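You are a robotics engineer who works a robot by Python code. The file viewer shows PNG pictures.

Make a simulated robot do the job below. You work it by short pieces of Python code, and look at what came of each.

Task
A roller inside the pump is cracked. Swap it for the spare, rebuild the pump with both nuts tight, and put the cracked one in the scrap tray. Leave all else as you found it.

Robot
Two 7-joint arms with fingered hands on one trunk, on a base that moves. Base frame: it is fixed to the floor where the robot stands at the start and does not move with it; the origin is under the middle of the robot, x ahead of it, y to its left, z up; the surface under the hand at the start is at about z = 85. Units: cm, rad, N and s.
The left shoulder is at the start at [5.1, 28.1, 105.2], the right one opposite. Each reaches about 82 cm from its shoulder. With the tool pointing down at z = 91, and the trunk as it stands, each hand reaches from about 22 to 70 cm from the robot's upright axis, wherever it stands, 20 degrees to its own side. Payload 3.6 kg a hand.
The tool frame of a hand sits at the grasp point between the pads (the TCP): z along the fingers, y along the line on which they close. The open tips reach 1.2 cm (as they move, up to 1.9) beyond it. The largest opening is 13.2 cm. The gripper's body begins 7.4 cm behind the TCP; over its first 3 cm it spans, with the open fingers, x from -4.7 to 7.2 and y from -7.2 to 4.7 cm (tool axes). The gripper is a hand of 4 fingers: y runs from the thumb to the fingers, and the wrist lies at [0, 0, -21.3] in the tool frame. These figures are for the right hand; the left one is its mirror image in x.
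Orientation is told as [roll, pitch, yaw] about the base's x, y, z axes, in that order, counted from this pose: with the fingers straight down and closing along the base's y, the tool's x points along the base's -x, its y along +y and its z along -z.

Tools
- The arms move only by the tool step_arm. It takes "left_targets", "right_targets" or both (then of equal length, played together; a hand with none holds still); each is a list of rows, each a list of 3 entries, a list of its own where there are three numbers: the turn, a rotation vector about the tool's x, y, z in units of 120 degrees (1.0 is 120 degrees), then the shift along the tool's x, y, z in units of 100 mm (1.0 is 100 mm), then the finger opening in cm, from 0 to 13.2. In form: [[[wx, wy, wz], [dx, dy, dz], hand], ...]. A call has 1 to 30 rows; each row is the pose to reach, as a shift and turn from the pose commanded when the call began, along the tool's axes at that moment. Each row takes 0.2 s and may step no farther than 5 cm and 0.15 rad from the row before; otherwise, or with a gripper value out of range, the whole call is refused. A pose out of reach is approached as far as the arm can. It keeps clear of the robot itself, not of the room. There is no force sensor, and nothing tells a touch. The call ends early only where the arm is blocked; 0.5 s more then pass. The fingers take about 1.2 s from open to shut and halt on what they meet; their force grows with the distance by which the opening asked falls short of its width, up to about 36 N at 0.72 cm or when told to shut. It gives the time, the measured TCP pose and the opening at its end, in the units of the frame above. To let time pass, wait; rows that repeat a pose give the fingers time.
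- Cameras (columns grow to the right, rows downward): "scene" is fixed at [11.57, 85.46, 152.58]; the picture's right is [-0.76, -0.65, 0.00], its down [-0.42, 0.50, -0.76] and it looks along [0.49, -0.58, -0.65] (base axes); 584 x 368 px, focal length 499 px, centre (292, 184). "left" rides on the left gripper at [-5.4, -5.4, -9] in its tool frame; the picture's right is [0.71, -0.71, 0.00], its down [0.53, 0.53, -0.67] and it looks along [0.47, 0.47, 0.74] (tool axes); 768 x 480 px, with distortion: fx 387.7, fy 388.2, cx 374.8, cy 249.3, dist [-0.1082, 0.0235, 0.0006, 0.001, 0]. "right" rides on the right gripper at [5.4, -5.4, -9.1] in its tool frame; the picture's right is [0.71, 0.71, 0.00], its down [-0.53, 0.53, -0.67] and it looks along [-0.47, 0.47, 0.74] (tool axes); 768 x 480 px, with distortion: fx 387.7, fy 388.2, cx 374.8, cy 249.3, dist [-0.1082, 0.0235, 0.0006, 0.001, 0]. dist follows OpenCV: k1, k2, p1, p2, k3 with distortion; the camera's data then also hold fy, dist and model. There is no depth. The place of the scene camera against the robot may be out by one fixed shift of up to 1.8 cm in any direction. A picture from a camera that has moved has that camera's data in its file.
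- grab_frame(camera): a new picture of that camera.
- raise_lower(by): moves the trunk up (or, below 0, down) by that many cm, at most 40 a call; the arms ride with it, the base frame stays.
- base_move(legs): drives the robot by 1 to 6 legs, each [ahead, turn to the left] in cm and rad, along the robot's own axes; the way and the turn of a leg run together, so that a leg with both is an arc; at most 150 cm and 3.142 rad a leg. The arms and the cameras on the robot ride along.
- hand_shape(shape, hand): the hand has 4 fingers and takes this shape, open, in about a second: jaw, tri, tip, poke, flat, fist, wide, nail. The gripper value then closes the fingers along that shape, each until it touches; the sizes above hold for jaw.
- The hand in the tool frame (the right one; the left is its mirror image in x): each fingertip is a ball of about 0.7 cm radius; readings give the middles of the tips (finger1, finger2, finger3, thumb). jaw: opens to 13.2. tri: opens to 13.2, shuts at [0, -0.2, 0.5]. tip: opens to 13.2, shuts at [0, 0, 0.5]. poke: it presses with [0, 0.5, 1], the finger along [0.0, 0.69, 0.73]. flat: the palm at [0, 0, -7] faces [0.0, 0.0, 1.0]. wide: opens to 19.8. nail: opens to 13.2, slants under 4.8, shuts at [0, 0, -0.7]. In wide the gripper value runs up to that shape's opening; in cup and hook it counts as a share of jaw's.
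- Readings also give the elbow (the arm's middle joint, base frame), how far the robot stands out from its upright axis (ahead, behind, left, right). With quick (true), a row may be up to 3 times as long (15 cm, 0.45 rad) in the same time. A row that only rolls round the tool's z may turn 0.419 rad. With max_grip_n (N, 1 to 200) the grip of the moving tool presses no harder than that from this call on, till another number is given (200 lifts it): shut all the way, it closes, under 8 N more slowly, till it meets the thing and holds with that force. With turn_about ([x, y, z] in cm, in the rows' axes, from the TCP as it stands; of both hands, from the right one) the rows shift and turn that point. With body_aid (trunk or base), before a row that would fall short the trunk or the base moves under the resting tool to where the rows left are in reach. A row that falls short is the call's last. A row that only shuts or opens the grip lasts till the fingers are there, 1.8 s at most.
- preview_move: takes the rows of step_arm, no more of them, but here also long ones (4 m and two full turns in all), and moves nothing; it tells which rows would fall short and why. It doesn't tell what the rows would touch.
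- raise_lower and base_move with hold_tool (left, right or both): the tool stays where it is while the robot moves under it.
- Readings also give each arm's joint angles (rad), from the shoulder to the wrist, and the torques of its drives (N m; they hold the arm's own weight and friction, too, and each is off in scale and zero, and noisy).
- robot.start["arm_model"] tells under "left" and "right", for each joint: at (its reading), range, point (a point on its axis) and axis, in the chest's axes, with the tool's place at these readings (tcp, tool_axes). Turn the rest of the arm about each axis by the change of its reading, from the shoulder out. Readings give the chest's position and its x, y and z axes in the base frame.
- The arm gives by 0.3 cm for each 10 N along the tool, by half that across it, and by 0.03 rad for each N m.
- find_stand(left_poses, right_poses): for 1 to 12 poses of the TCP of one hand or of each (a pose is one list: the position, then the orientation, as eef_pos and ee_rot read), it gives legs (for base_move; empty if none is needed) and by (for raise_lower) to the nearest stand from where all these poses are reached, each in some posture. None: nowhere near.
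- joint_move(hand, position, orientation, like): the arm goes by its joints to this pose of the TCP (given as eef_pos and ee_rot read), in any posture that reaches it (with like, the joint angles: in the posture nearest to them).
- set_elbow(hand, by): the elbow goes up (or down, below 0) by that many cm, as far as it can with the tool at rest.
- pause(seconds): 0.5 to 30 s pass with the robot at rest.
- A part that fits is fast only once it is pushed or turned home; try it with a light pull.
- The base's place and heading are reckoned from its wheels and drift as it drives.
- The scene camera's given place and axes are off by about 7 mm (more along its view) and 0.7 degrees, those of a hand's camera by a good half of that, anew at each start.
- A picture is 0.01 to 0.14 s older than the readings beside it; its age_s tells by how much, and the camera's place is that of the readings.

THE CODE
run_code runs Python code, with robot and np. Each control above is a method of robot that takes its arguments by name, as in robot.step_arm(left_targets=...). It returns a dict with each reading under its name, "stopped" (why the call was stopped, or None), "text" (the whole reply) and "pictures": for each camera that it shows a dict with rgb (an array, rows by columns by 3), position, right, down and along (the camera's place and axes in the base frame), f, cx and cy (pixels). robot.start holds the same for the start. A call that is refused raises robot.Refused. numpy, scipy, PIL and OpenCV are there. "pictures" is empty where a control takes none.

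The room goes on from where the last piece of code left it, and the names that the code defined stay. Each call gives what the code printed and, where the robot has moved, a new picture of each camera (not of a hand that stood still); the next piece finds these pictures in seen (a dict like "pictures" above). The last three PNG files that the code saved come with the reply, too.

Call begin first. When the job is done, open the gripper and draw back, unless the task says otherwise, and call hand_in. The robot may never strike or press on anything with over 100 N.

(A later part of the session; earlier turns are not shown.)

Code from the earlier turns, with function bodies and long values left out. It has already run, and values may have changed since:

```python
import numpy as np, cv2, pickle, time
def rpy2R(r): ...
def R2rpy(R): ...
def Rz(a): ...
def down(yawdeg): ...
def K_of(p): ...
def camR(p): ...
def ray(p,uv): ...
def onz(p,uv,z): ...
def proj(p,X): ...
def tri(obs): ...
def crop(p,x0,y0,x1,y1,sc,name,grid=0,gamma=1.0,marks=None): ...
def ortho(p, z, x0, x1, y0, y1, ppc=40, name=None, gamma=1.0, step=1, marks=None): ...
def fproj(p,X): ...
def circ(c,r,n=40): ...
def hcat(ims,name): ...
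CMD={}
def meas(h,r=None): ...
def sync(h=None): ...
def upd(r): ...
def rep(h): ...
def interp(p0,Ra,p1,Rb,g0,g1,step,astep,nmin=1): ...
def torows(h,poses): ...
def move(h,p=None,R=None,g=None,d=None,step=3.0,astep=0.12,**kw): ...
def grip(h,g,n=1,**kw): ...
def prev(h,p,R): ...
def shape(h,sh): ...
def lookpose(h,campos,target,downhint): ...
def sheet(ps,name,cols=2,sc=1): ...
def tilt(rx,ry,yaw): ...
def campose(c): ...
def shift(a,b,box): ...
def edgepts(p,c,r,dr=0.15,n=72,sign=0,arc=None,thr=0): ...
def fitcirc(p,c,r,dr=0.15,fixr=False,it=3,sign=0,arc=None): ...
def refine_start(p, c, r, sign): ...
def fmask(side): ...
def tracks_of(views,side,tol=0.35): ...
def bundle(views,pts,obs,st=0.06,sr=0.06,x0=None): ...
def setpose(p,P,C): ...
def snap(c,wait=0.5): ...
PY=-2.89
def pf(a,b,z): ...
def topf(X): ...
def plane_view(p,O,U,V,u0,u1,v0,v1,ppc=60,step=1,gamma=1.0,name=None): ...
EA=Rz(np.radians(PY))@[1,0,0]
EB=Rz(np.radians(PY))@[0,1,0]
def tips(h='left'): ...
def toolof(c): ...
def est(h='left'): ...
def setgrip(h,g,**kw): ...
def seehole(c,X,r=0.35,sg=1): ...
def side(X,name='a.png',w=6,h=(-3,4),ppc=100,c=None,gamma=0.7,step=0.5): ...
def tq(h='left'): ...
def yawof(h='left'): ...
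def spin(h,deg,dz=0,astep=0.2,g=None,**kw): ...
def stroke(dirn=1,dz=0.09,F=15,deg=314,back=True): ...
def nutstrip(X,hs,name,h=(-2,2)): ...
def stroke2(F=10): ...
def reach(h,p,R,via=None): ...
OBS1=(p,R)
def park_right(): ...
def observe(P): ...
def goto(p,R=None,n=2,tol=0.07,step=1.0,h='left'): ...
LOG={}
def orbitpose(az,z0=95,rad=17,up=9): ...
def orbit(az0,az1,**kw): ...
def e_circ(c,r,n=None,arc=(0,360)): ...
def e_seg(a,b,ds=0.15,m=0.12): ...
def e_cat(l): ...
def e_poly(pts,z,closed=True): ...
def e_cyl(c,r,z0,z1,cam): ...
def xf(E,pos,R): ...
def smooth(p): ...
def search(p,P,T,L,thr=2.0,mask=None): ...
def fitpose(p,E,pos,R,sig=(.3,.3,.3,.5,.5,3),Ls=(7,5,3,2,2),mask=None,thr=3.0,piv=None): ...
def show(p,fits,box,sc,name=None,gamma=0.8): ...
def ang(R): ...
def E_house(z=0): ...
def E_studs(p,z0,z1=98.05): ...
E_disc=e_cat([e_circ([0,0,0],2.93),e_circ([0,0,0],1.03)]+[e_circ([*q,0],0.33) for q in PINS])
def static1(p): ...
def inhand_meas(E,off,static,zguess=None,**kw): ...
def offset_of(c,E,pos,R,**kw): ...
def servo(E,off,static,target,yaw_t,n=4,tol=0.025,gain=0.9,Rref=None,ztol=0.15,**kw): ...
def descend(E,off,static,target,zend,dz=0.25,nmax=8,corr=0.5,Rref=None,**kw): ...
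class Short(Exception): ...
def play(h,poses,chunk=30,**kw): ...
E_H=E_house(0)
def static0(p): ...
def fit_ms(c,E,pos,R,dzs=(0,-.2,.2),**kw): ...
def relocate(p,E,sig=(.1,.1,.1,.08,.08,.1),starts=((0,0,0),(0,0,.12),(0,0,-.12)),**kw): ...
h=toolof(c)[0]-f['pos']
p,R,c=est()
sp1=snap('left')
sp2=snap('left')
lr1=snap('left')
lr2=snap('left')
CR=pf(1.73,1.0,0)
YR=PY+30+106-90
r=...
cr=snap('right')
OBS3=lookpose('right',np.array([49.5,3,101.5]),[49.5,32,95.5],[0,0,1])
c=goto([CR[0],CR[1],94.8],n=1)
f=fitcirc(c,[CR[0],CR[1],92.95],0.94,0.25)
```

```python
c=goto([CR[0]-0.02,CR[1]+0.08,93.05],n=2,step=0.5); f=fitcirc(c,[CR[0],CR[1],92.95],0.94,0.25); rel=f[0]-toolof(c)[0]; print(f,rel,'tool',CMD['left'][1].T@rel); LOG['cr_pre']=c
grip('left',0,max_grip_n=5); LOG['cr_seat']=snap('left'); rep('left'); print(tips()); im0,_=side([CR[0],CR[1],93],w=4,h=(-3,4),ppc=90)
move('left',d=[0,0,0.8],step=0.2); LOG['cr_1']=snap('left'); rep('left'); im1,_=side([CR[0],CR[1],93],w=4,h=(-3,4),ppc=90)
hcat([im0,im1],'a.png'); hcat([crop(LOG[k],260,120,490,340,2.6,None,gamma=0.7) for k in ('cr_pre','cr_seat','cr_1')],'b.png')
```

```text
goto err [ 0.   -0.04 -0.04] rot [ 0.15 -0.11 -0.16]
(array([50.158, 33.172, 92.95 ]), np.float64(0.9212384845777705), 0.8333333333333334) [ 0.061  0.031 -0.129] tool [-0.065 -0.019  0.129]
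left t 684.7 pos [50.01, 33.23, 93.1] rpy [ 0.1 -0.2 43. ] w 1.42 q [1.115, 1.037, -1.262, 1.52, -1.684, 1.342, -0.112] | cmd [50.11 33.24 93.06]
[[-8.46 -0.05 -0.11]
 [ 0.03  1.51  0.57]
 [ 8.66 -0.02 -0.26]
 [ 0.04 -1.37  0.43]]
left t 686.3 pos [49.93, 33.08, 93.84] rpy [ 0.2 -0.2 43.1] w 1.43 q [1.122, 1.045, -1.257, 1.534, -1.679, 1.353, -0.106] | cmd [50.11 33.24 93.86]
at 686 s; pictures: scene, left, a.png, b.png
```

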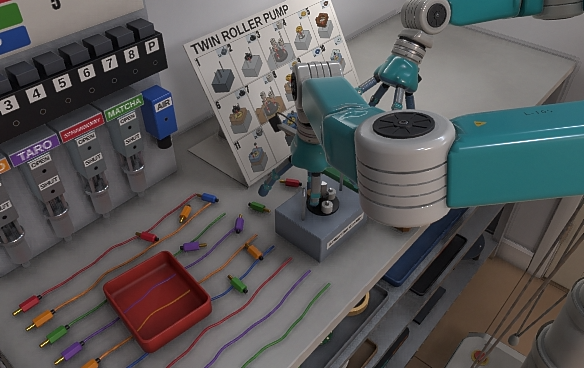

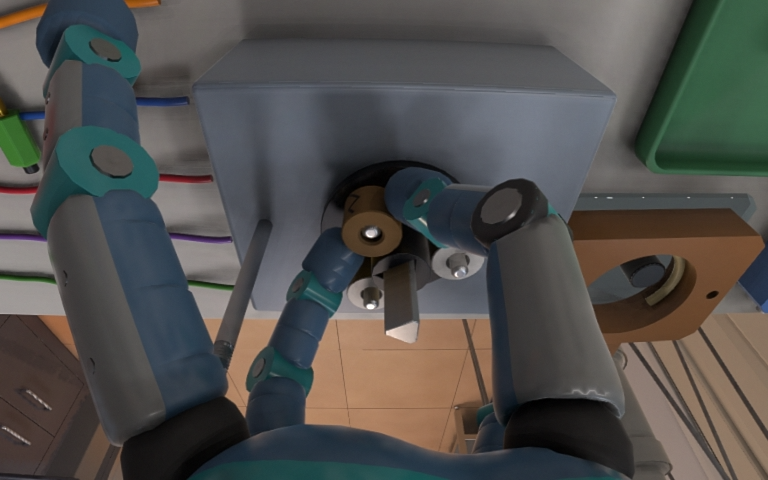

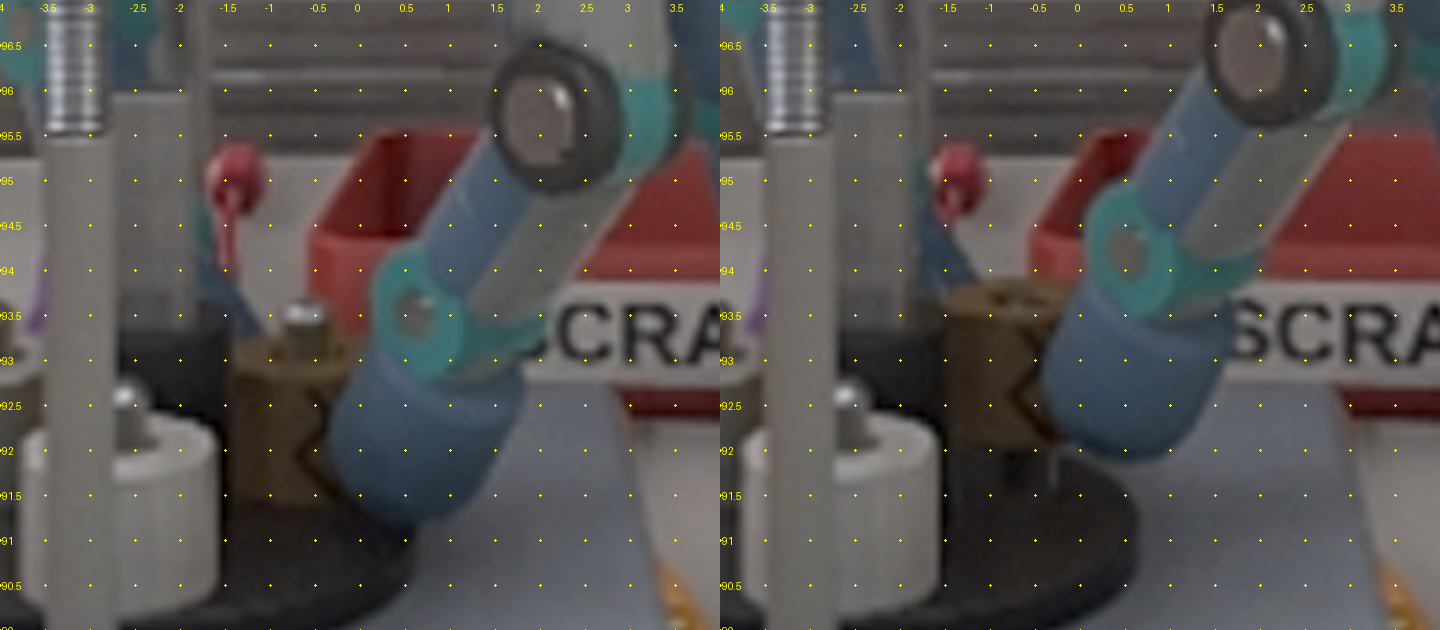

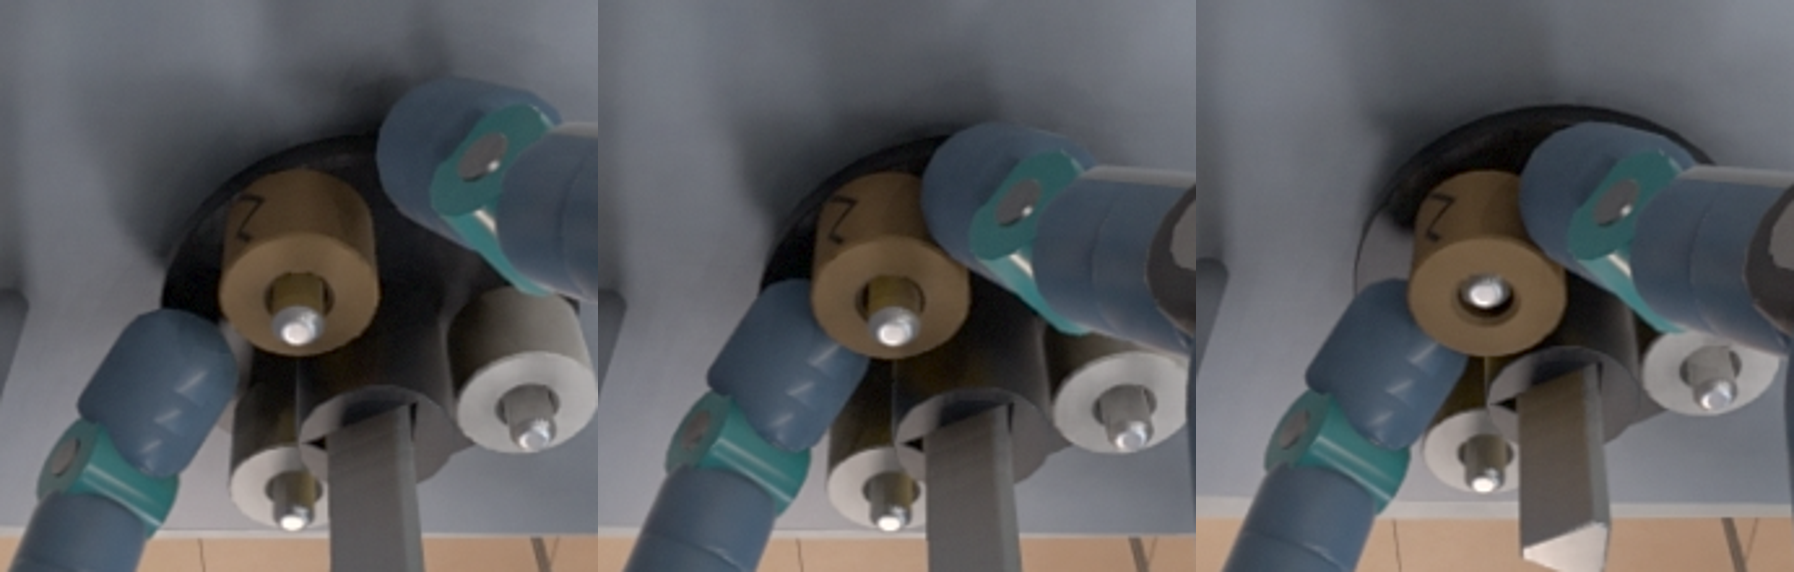

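```python
move('left',d=[0,0,0.9],step=0.2); LOG['cr_2']=snap('left'); im0,LOG['cr_2r']=side([CR[0],CR[1],93],w=4,h=(-3,4),ppc=90); rep('left')
move('left',d=[0,0,0.9],step=0.2); LOG['cr_3']=snap('left'); im1,LOG['cr_3r']=side([CR[0],CR[1],93],w=4,h=(-3,4),ppc=90); rep('left')
move('left',d=[0.25,0.15,1],step=0.4); move('left',d=[0,0,6],step=1.2); LOG['pin_bare']=snap('left'); LOG['pin_barer']=snap('right',0)
hcat([im0,im1],'a.png'); hcat([crop(LOG[k],260,120,490,340,2.6,None,gamma=0.7) for k in ('cr_2','cr_3')],'b.png')
park_right()
for p in ([39,-10.5],[40,-10],[38,-10.5]): print(p,reach('left',[*p,86.6],down(0),via=[[*p,102]])[1][:150])
```

```text
left t 688.0 pos [49.85, 33.25, 94.86] rpy [ 0.2 -0.2 43.1] w 1.43 q [1.136, 1.061, -1.248, 1.545, -1.665, 1.372, -0.106] | cmd [50.11 33.24 94.76]
left t 689.9 pos [49.87, 33.15, 95.61] rpy [ 0.2 -0.2 43.1] w 1.35 q [1.147, 1.066, -1.243, 1.553, -1.656, 1.386, -0.105] | cmd [50.11 33.24 95.66]
[39, -10.5] every row is in reach
left fingertips at the last pose, as now bent (base frame): [[47.6, -10.6, 86.8], [38.9, -9.2, 85.9], [30.0, -10.6, 86.8], [38.9
[40, -10] every row is in reach
left fingertips at the last pose, as now bent (base frame): [[48.6, -10.1, 86.8], [39.9, -8.7, 85.9], [31.0, -10.0, 86.8], [39.9
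[38, -10.5] every row is in reach
left fingertips at the last pose, as now bent (base frame): [[46.6, -10.6, 86.8], [37.9, -9.2, 85.9], [29.0, -10.5, 86.8], [37.9
at 697 s; pictures: scene, right, left, a.png, b.png
```

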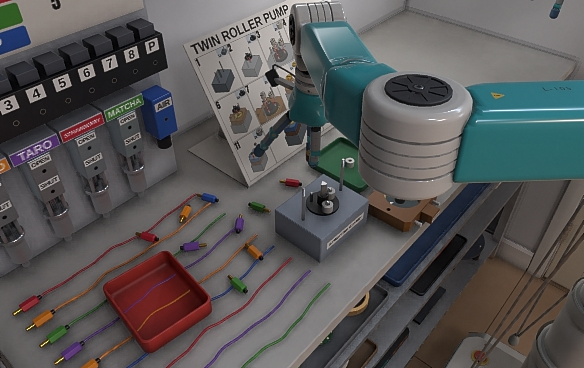

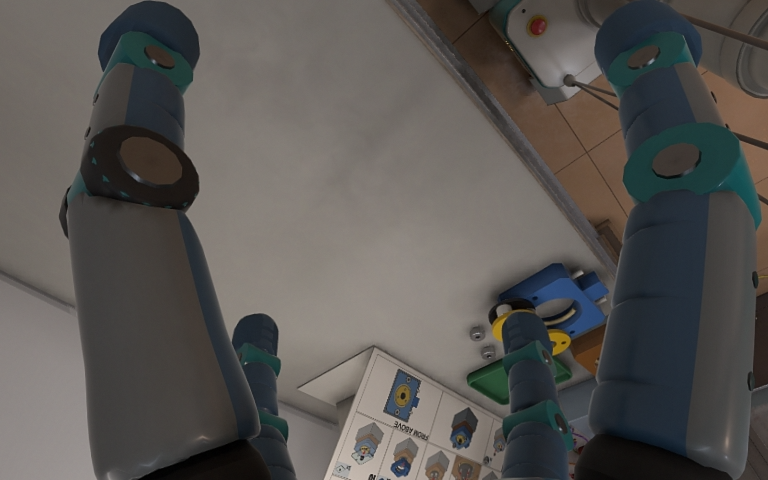

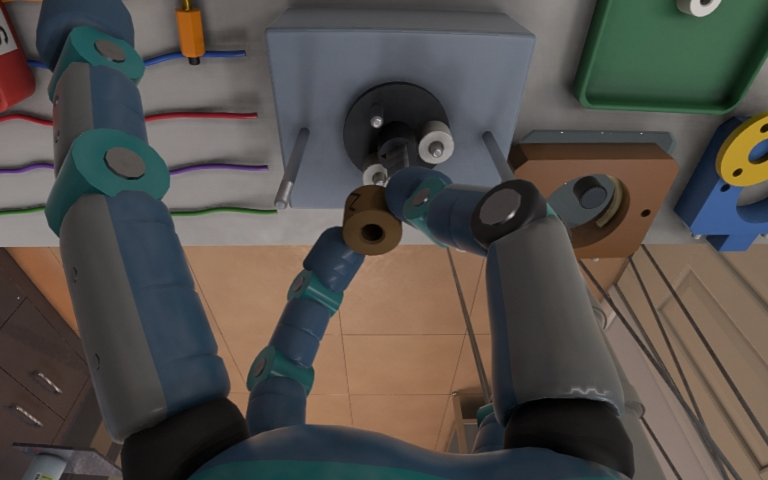

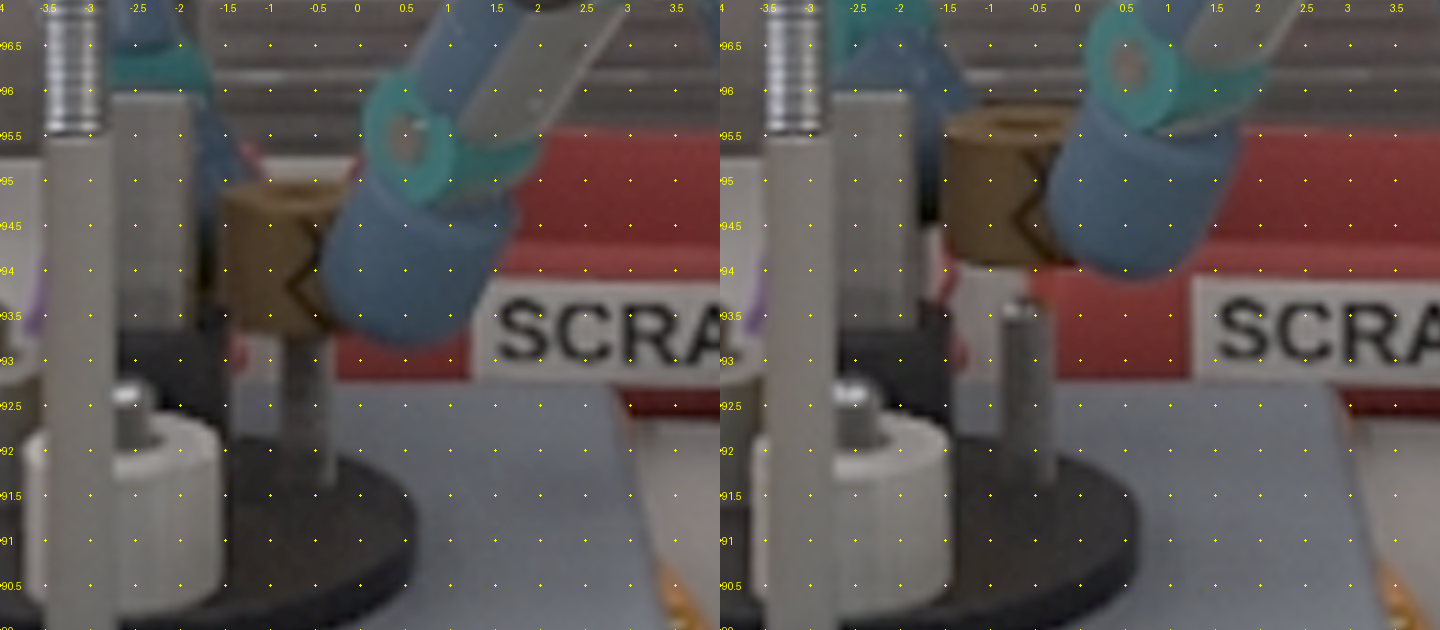

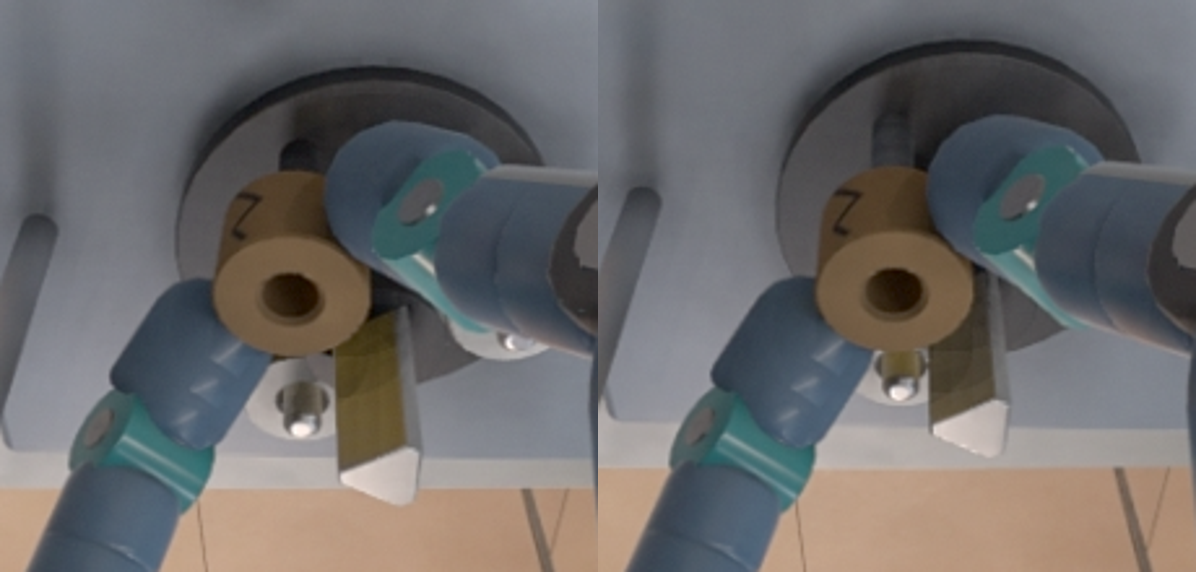

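```python
move('left',[39.3,-10.6,102],down(-8)); move('left',[39.3,-10.6,90],step=1.5); move('left',[39.3,-10.6,87.2],step=0.7); p,R,c=est(); print(p)
move('left',d=[0,0,86.58-p[2]],step=0.15); p,R,c=est(); print(p,tq()); CRK=p
grip('left',3.0); c1=snap('left'); move('left',d=[0,0,3],step=0.8); c2=snap('left'); f=fitcirc(c2,[p[0],p[1],86.45],0.94,0.25); print(f); CRK=f[0]
move('left',d=[0,0,8]); move('left',[54.85,13.9,96],down(-60)); 
c=goto([54.8,13.88,90]); f=fitcirc(c,[54.8,13.88,86.55],0.94,0.25); print(f,f[0]-toolof(c)[0])
sheet([c1,c2],'a.png')
print('tray rim',tri([(sp1,(0,0)),(sp2,(0,0))]) if 0 else '')
```

```text
[ 39.16  -10.758  87.271]
[ 39.164 -10.678  86.451] [13.06  1.49  4.97  0.95  0.1  -0.02  0.07]
(array([ 39.399, -10.828,  86.45 ]), np.float64(0.9251695538413854), 0.8888888888888888)
goto err [ 0.08 -0.12 -0.04] rot [-0.08  0.01 -0.13]
(array([54.797, 13.963, 86.55 ]), np.float64(0.9435959612213635), 0.9583333333333334) [ 0.053 -0.03  -3.403]
tray rim
at 718 s; pictures: scene, left, a.png
```

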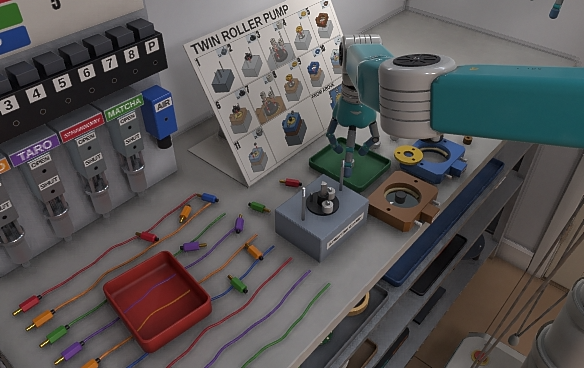

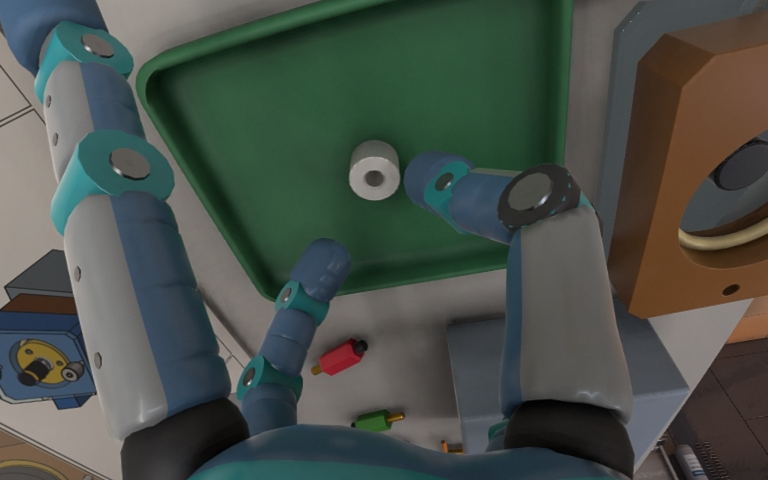

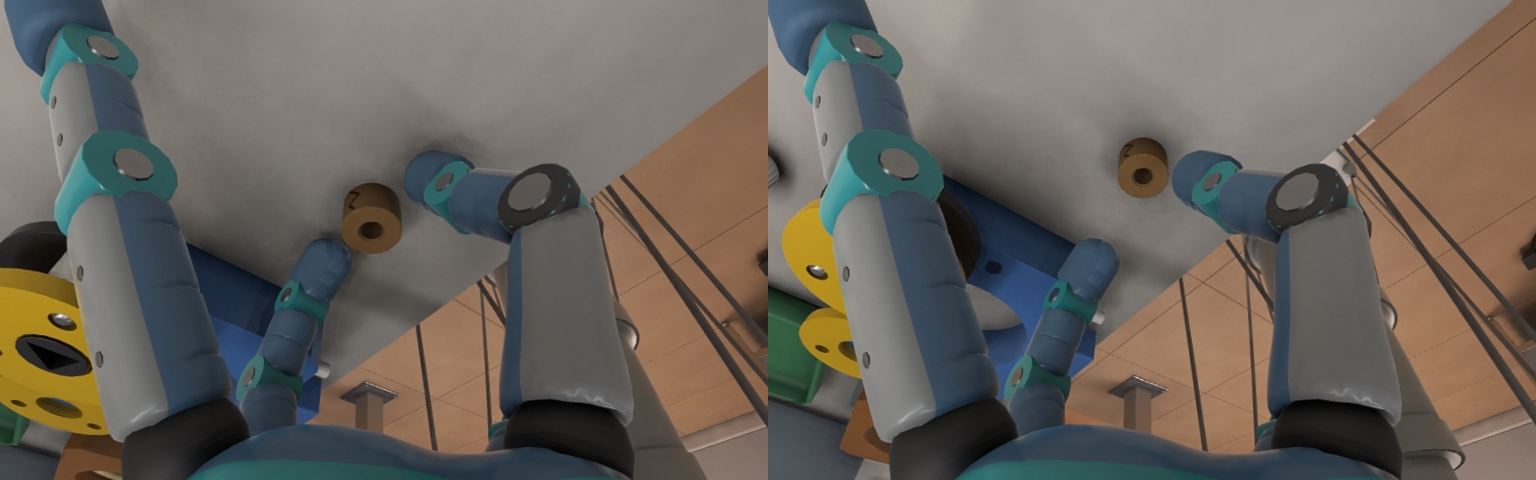

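```python
move('left',R=down(-70))
c=goto([54.8,13.9,87.8],n=1); f=fitcirc(c,[54.8,13.9,86.55],0.94,0.25); rel=f[0]-toolof(c)[0]; print(f,rel)
c=goto([54.8,13.9,86.7],n=2,step=0.4); f=fitcirc(c,[54.8,13.9,86.55],0.94,0.25); rel=f[0]-toolof(c)[0]; print(f,rel,'tool',CMD['left'][1].T@rel); LOG['sp_pre']=c
hcat([crop(LOG[k],260,120,490,340,3.5,None,gamma=0.7) for k in ('cr_pre','sp_pre')],'b.png')
```

```text
goto err [0.01 0.03 0.12] rot [-0.05  0.13  0.04]
(array([54.805, 13.926, 86.55 ]), np.float64(0.9374524145289238), 0.9027777777777778) [-0.025  0.029 -1.12 ]
goto err [ 0.07  0.14 -0.04] rot [-0.07  0.12  0.03]
(array([54.872, 13.873, 86.55 ]), np.float64(0.9507666102102647), 1.0) [ 0.076  0.124 -0.225] tool [0.09  0.114 0.225]
at 724 s; pictures: scene, left, b.png
```

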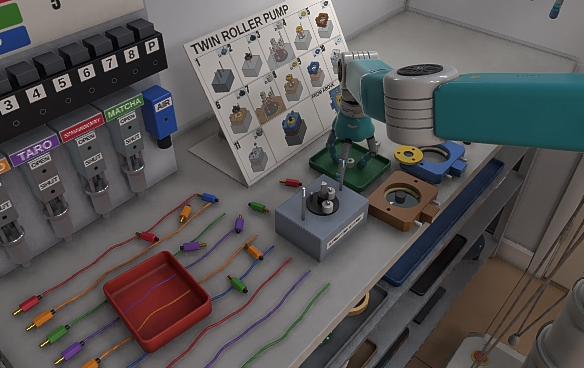

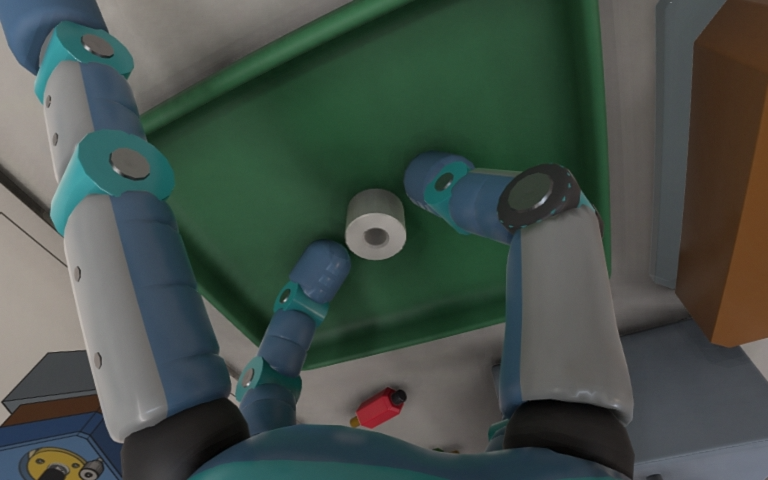

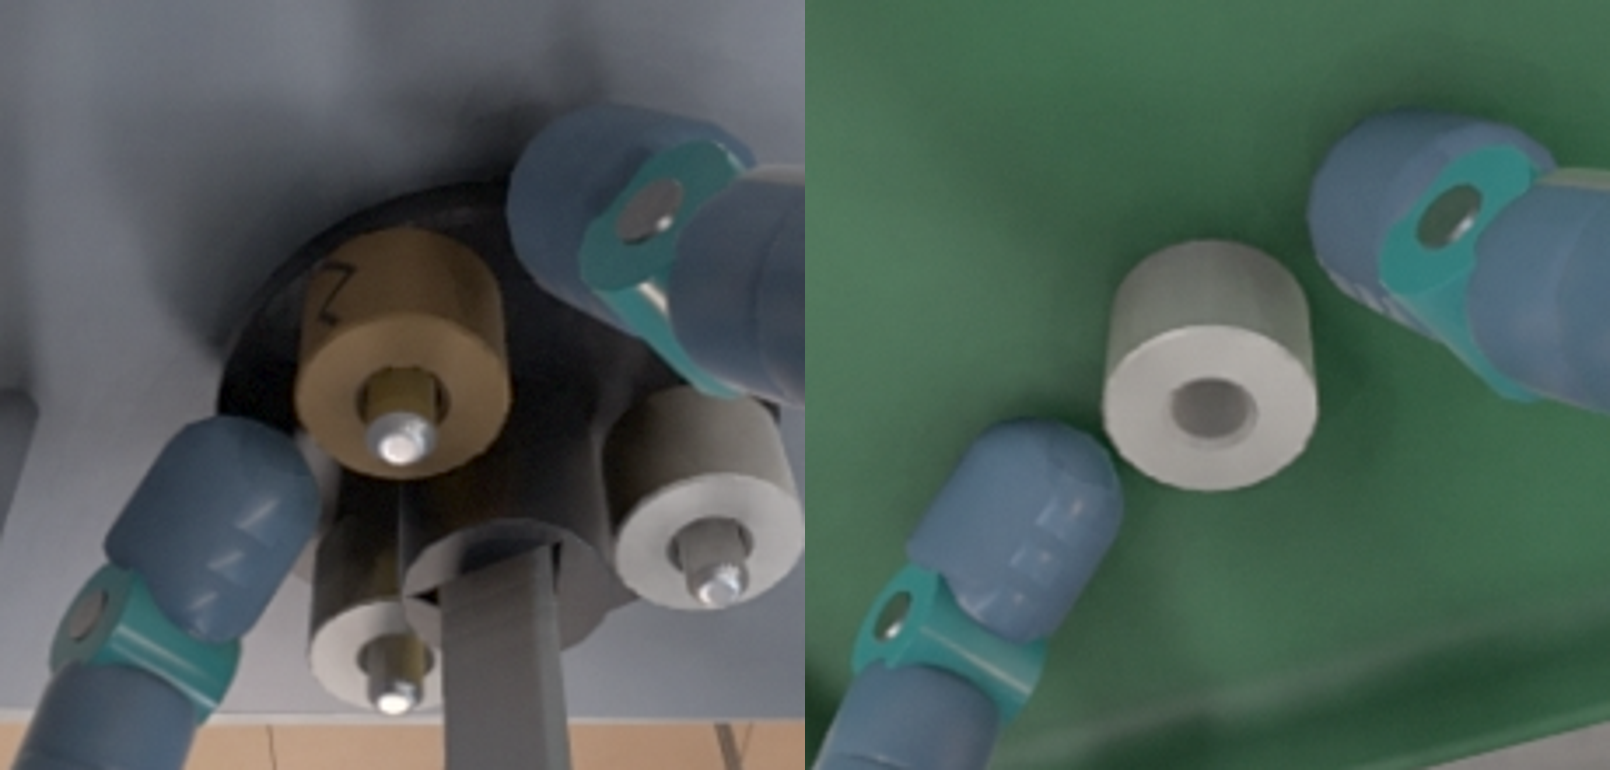

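```python
move('left',d=[0.03,0.07,0]); grip('left',0,max_grip_n=5); LOG['sp_seat']=snap('left'); rep('left'); print(tips())
move('left',d=[0,0,2.4],step=0.6); LOG['sp_1']=snap('left'); move('left',d=[0,0,13],step=2)
move('left',[CR[0]+0.3,CR[1]+0.25,102],down(YR),astep=0.15); observe(OBS3)
move('left',[CR[0]+0.25,CR[1]+0.2,96.2],step=1); LOG['sp_2']=snap('left'); im0,LOG['sp_2r']=side([CR[0],CR[1],93.5],w=4,h=(-3,4),ppc=90); rep('left')
hcat([side([CR[0],CR[1],93.5],w=4,h=(-3,4),ppc=90,c=LOG['cr_3r'])[0],im0],'a.png'); hcat([crop(LOG[k],260,120,490,340,2.6,None,gamma=0.7) for k in ('cr_3','sp_seat','sp_2')],'b.png')
```

```text
left t 726.2 pos [54.85, 13.96, 86.74] rpy [ -0.1   0.  -69.9] w 1.24 q [1.25, 0.422, -1.431, 0.979, -1.686, 1.248, -1.986] | cmd [54.92 13.99 86.73]
[[-8.63  0.01 -0.2 ]
 [ 0.06  1.42  0.49]
 [ 8.59  0.05 -0.2 ]
 [-0.02 -1.23  0.51]]
left t 739.0 pos [50.13, 33.21, 96.18] rpy [ 0.1  0.1 42.9] w 1.09 q [1.21, 1.077, -1.335, 1.539, -1.6, 1.337, -0.117] | cmd [50.33 33.27 96.2 ]
at 739 s; pictures: scene, right, left, a.png, b.png
```

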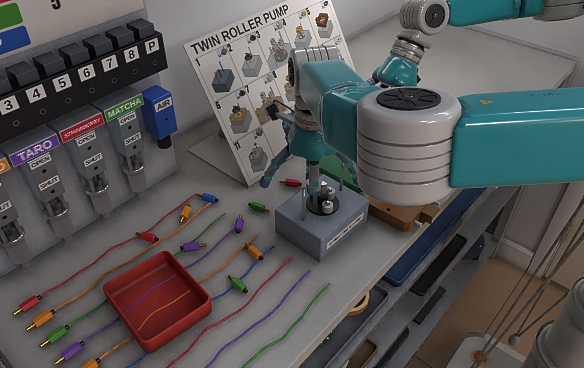

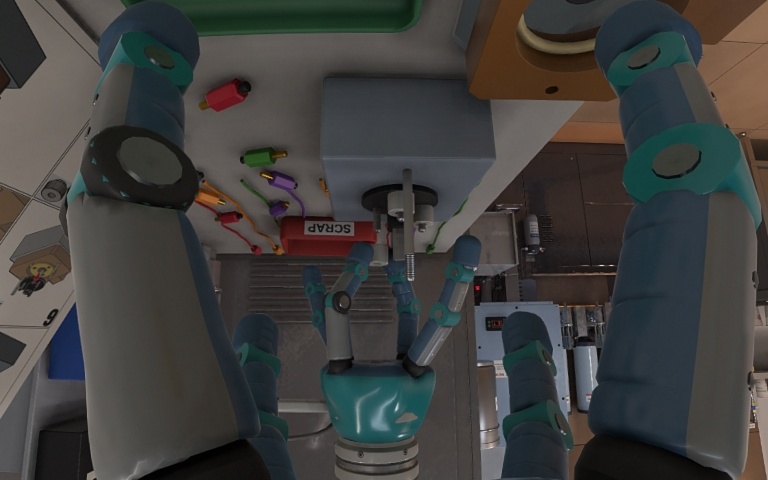

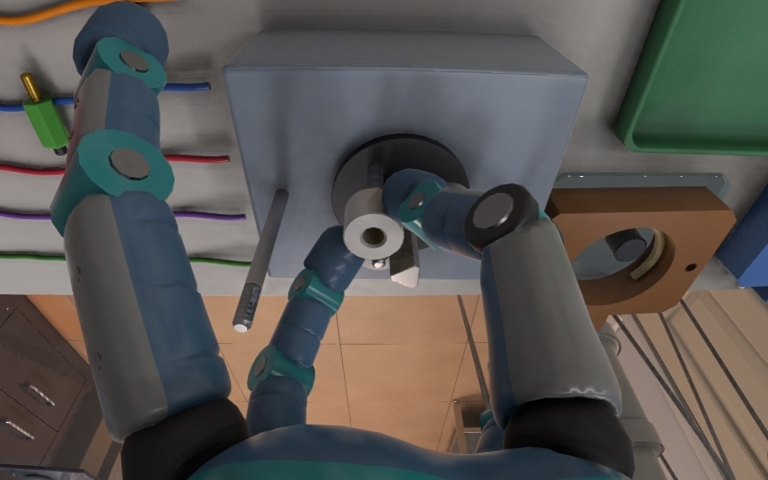

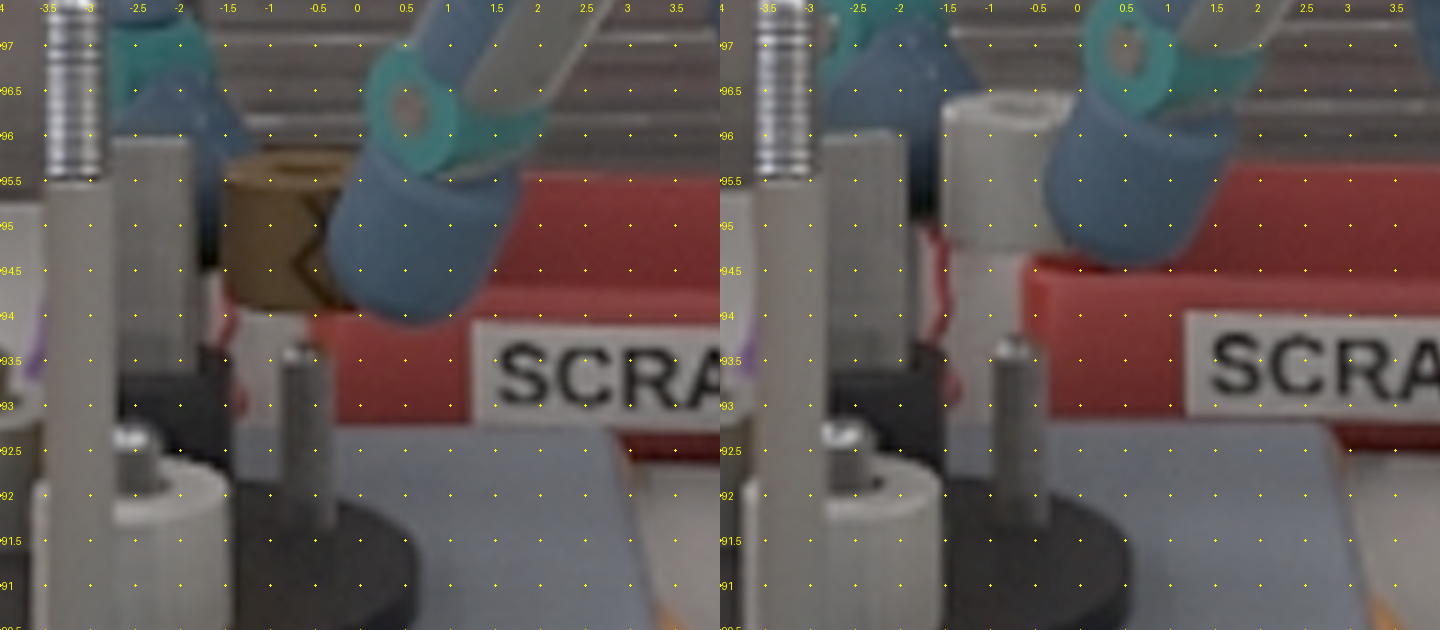

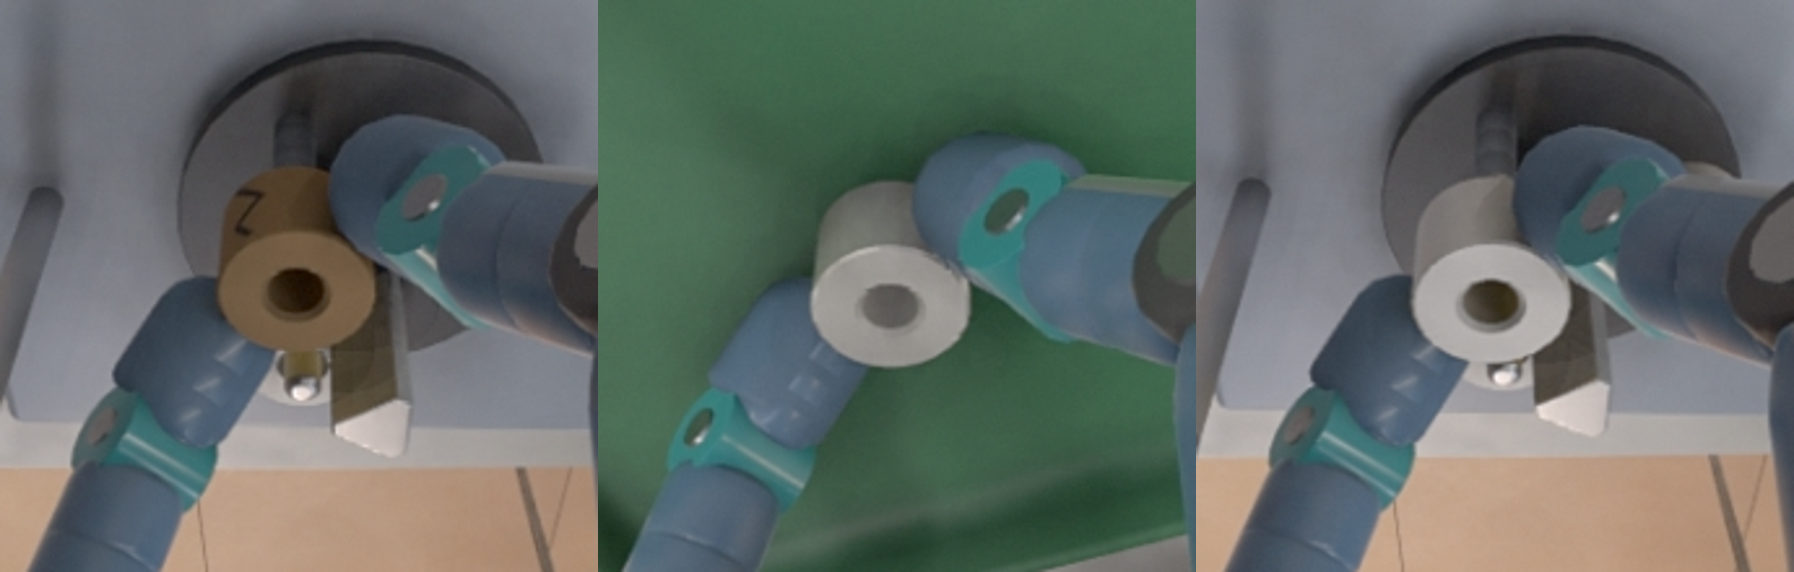

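```python
move('left',d=[-0.11,-0.05,-0.8],step=0.25)
cl=snap('left'); cr=snap('right',0)
def both(cl,cr,X,w=2,h=(-2.5,3),ppc=150): 
    return hcat([side(X,c=cl,w=w,h=h,ppc=ppc,step=0.25 if 0 else 0.5)[0],side(np.array(X)+[-0.65,0,0],c=cr,w=w,h=h,ppc=ppc)[0]],'a.png')
both(cl,cr,[CR[0],CR[1]+0.08,93.5]); rep('left')
```

```text
left t 740.7 pos [49.82, 33.23, 95.43] rpy [ 0.1  0.1 42.9] w 1.09 q [1.197, 1.072, -1.34, 1.539, -1.611, 1.325, -0.112] | cmd [50.22 33.22 95.4 ]
at 741 s; pictures: scene, left, a.png
```

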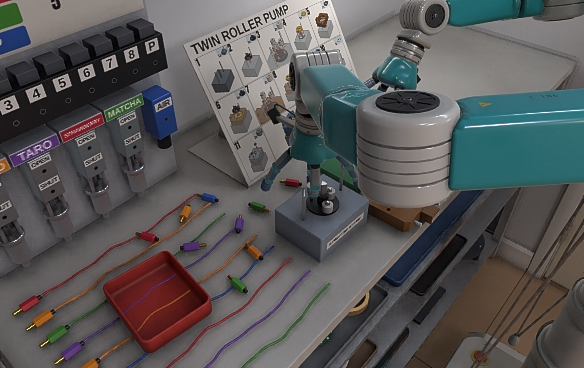

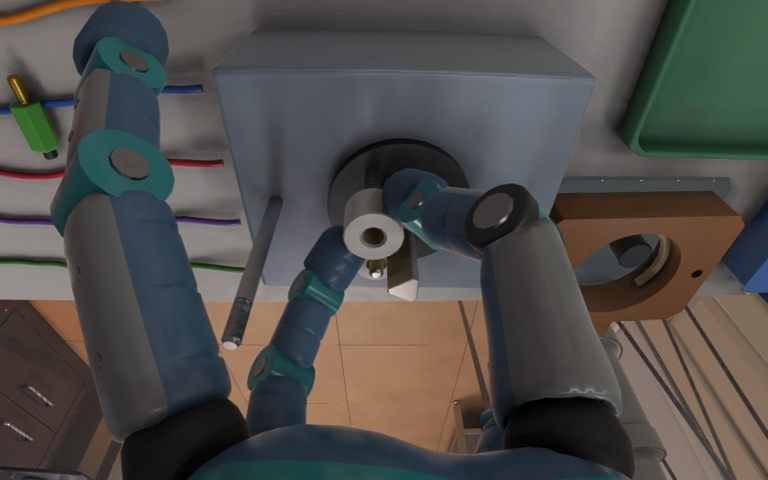

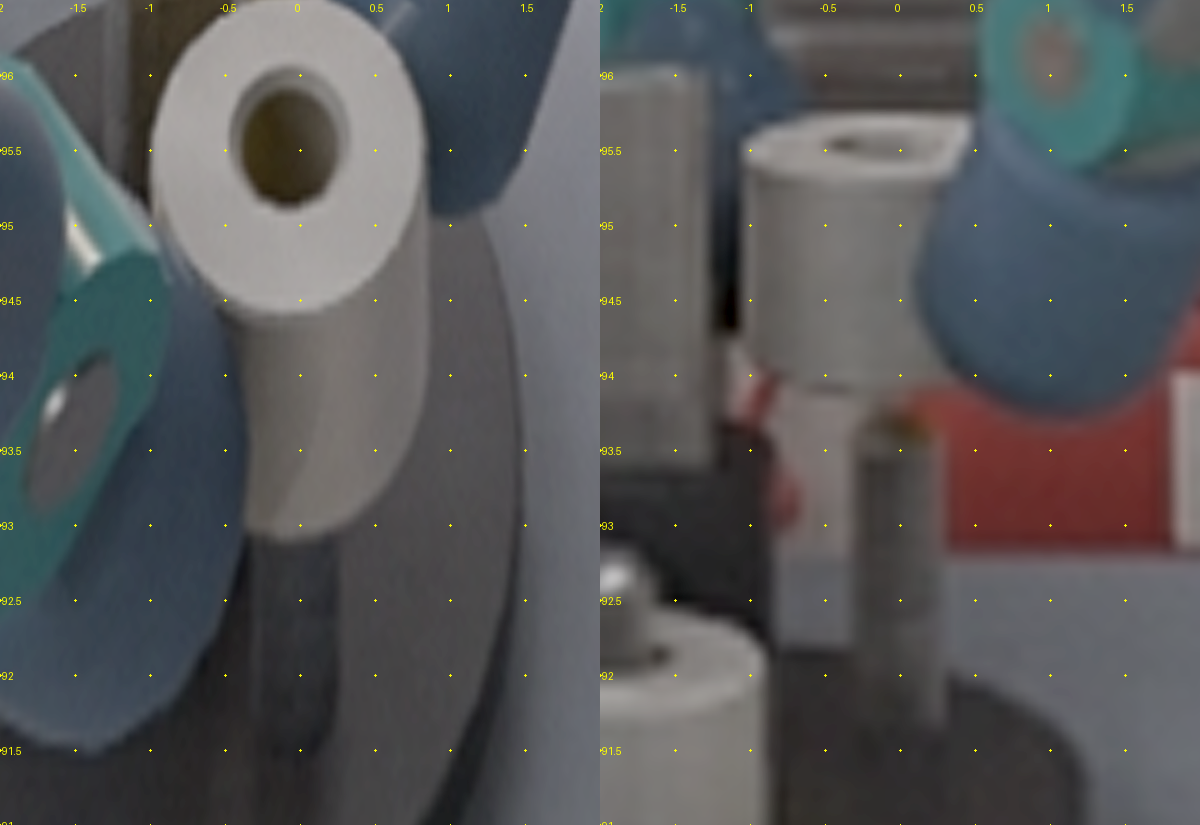

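```python
move('left',d=[0.09,0.03,-0.2],step=0.2); move('left',d=[0,0,-0.7],step=0.15)
cl=snap('left'); cr=snap('right',0); both(cl,cr,[CR[0],CR[1]+0.08,93.5]); rep('left')
```

```text
left t 743.2 pos [50.16, 33.09, 94.46] rpy [ 0.1  0.1 42.9] w 1.1 q [1.185, 1.054, -1.344, 1.513, -1.62, 1.311, -0.122] | cmd [50.31 33.25 94.5 ]
at 743 s; pictures: scene, left, a.png
```

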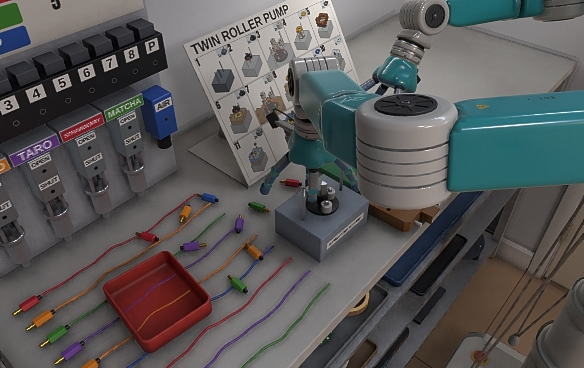

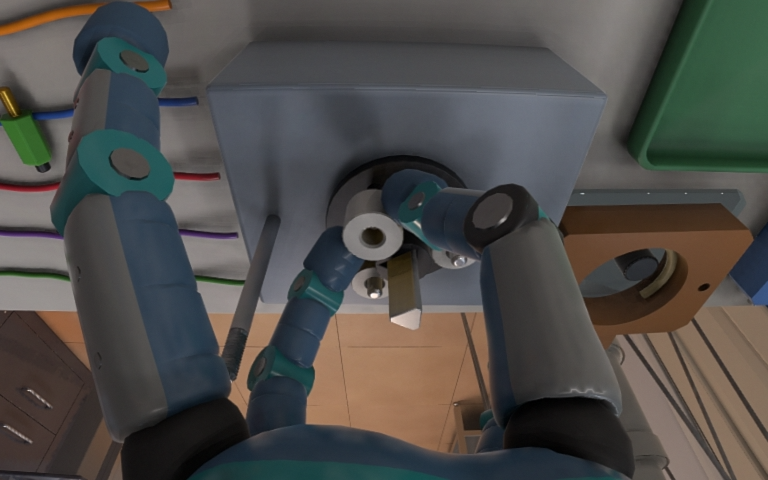

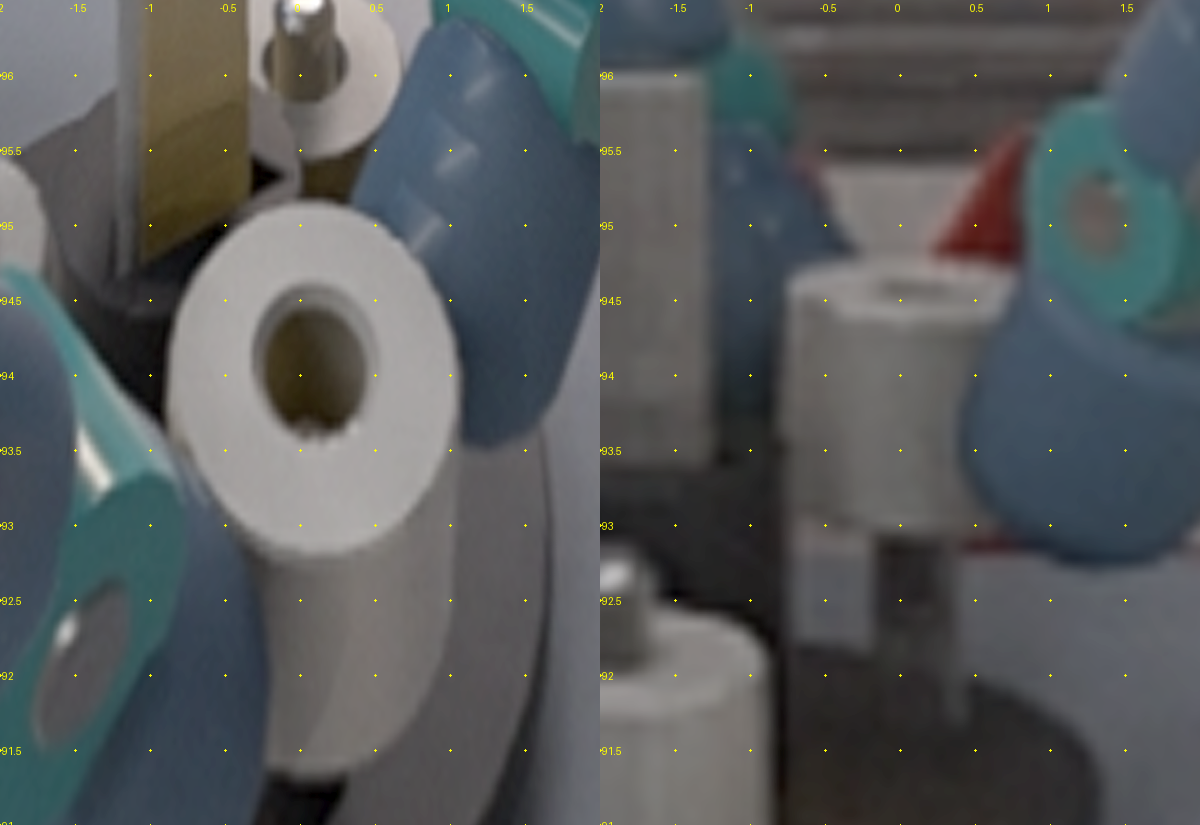

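```python
move('left',d=[-0.08,0.03,-0.6],step=0.15); move('left',d=[0,0,-0.8],step=0.15)
cl=snap('left'); cr=snap('right',0); rep('left')
grip('left',2.9); cl2=snap('left'); cr2=snap('right',0)
hcat([side([CR[0]-0.65,CR[1],93],w=4,h=(-3,3),ppc=100,c=c)[0] for c in (cr,cr2)],'a.png')
```

```text
left t 746.8 pos [50.3, 33.25, 92.99] rpy [ 0.1  0.1 43. ] w 1.07 q [1.164, 1.04, -1.353, 1.499, -1.635, 1.286, -0.124] | cmd [50.23 33.28 93.1 ]
at 749 s; pictures: scene, left, a.png
```

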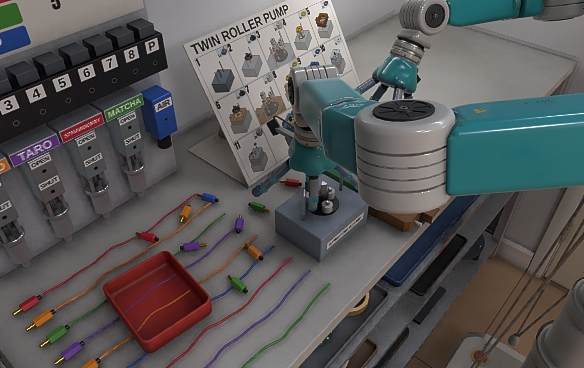

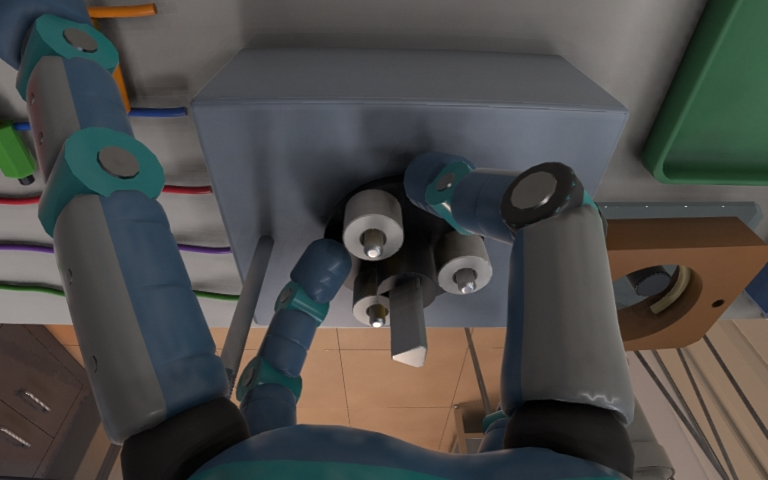

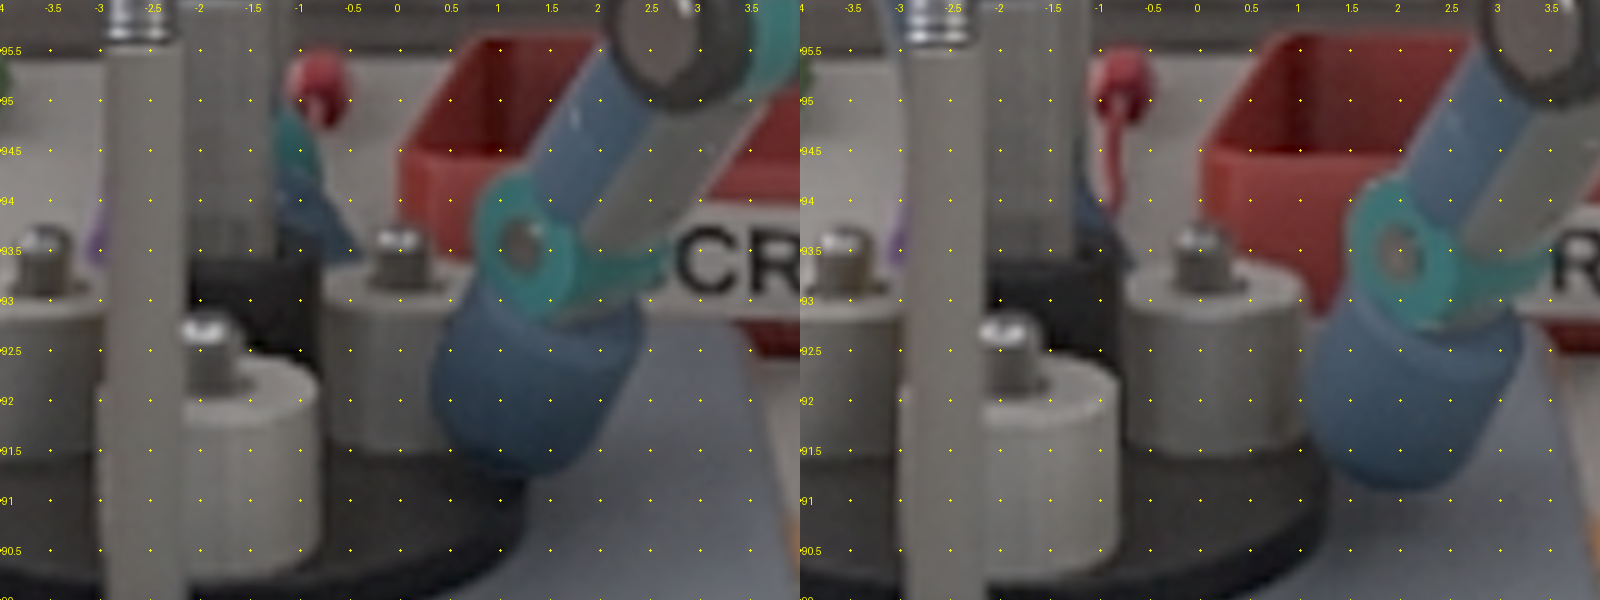

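```python
move('left',d=[0.05,0.05,2],step=0.5); move('left',d=[0.2,0.1,7.5],step=1.2); shape('left','jaw'); 
move('left',[48.4,32.3,102],down(PY-45),astep=0.15); setgrip('left',7.2); 
move('right',d=[0,-2,2]); move('right',*OBS1)
c=goto(pf(0,0,96.8)); LOG['lr_bare']=c
c=goto(pf(0,0,94.6)); LOG['lr_bare2']=c
ims=[]
for k in ('lr_bare','lr_bare2'):
    c=LOG[k]; q=relocate(c,static0(c)); print(q['fit']['x'],q['fit']['n']); ims.append(plane_view(q,pf(0,0,93.55),-EB,EA,-3.2,3.2,-3.2,3.2,130,step=0.5))
hcat(ims,'a.png')
```

```text
goto err [-0.04  0.12  0.04] rot [-0.18  0.13 -0.02]
goto err [ 0.02 -0.07 -0.03] rot [-0.13  0.15 -0.03]
[ 0.032  0.187 -0.133  0.039  0.041  0.116] 422
[-0.055  0.095  0.026 -0.05   0.025  0.104] 432
at 766 s; pictures: scene, right, left, a.png
```

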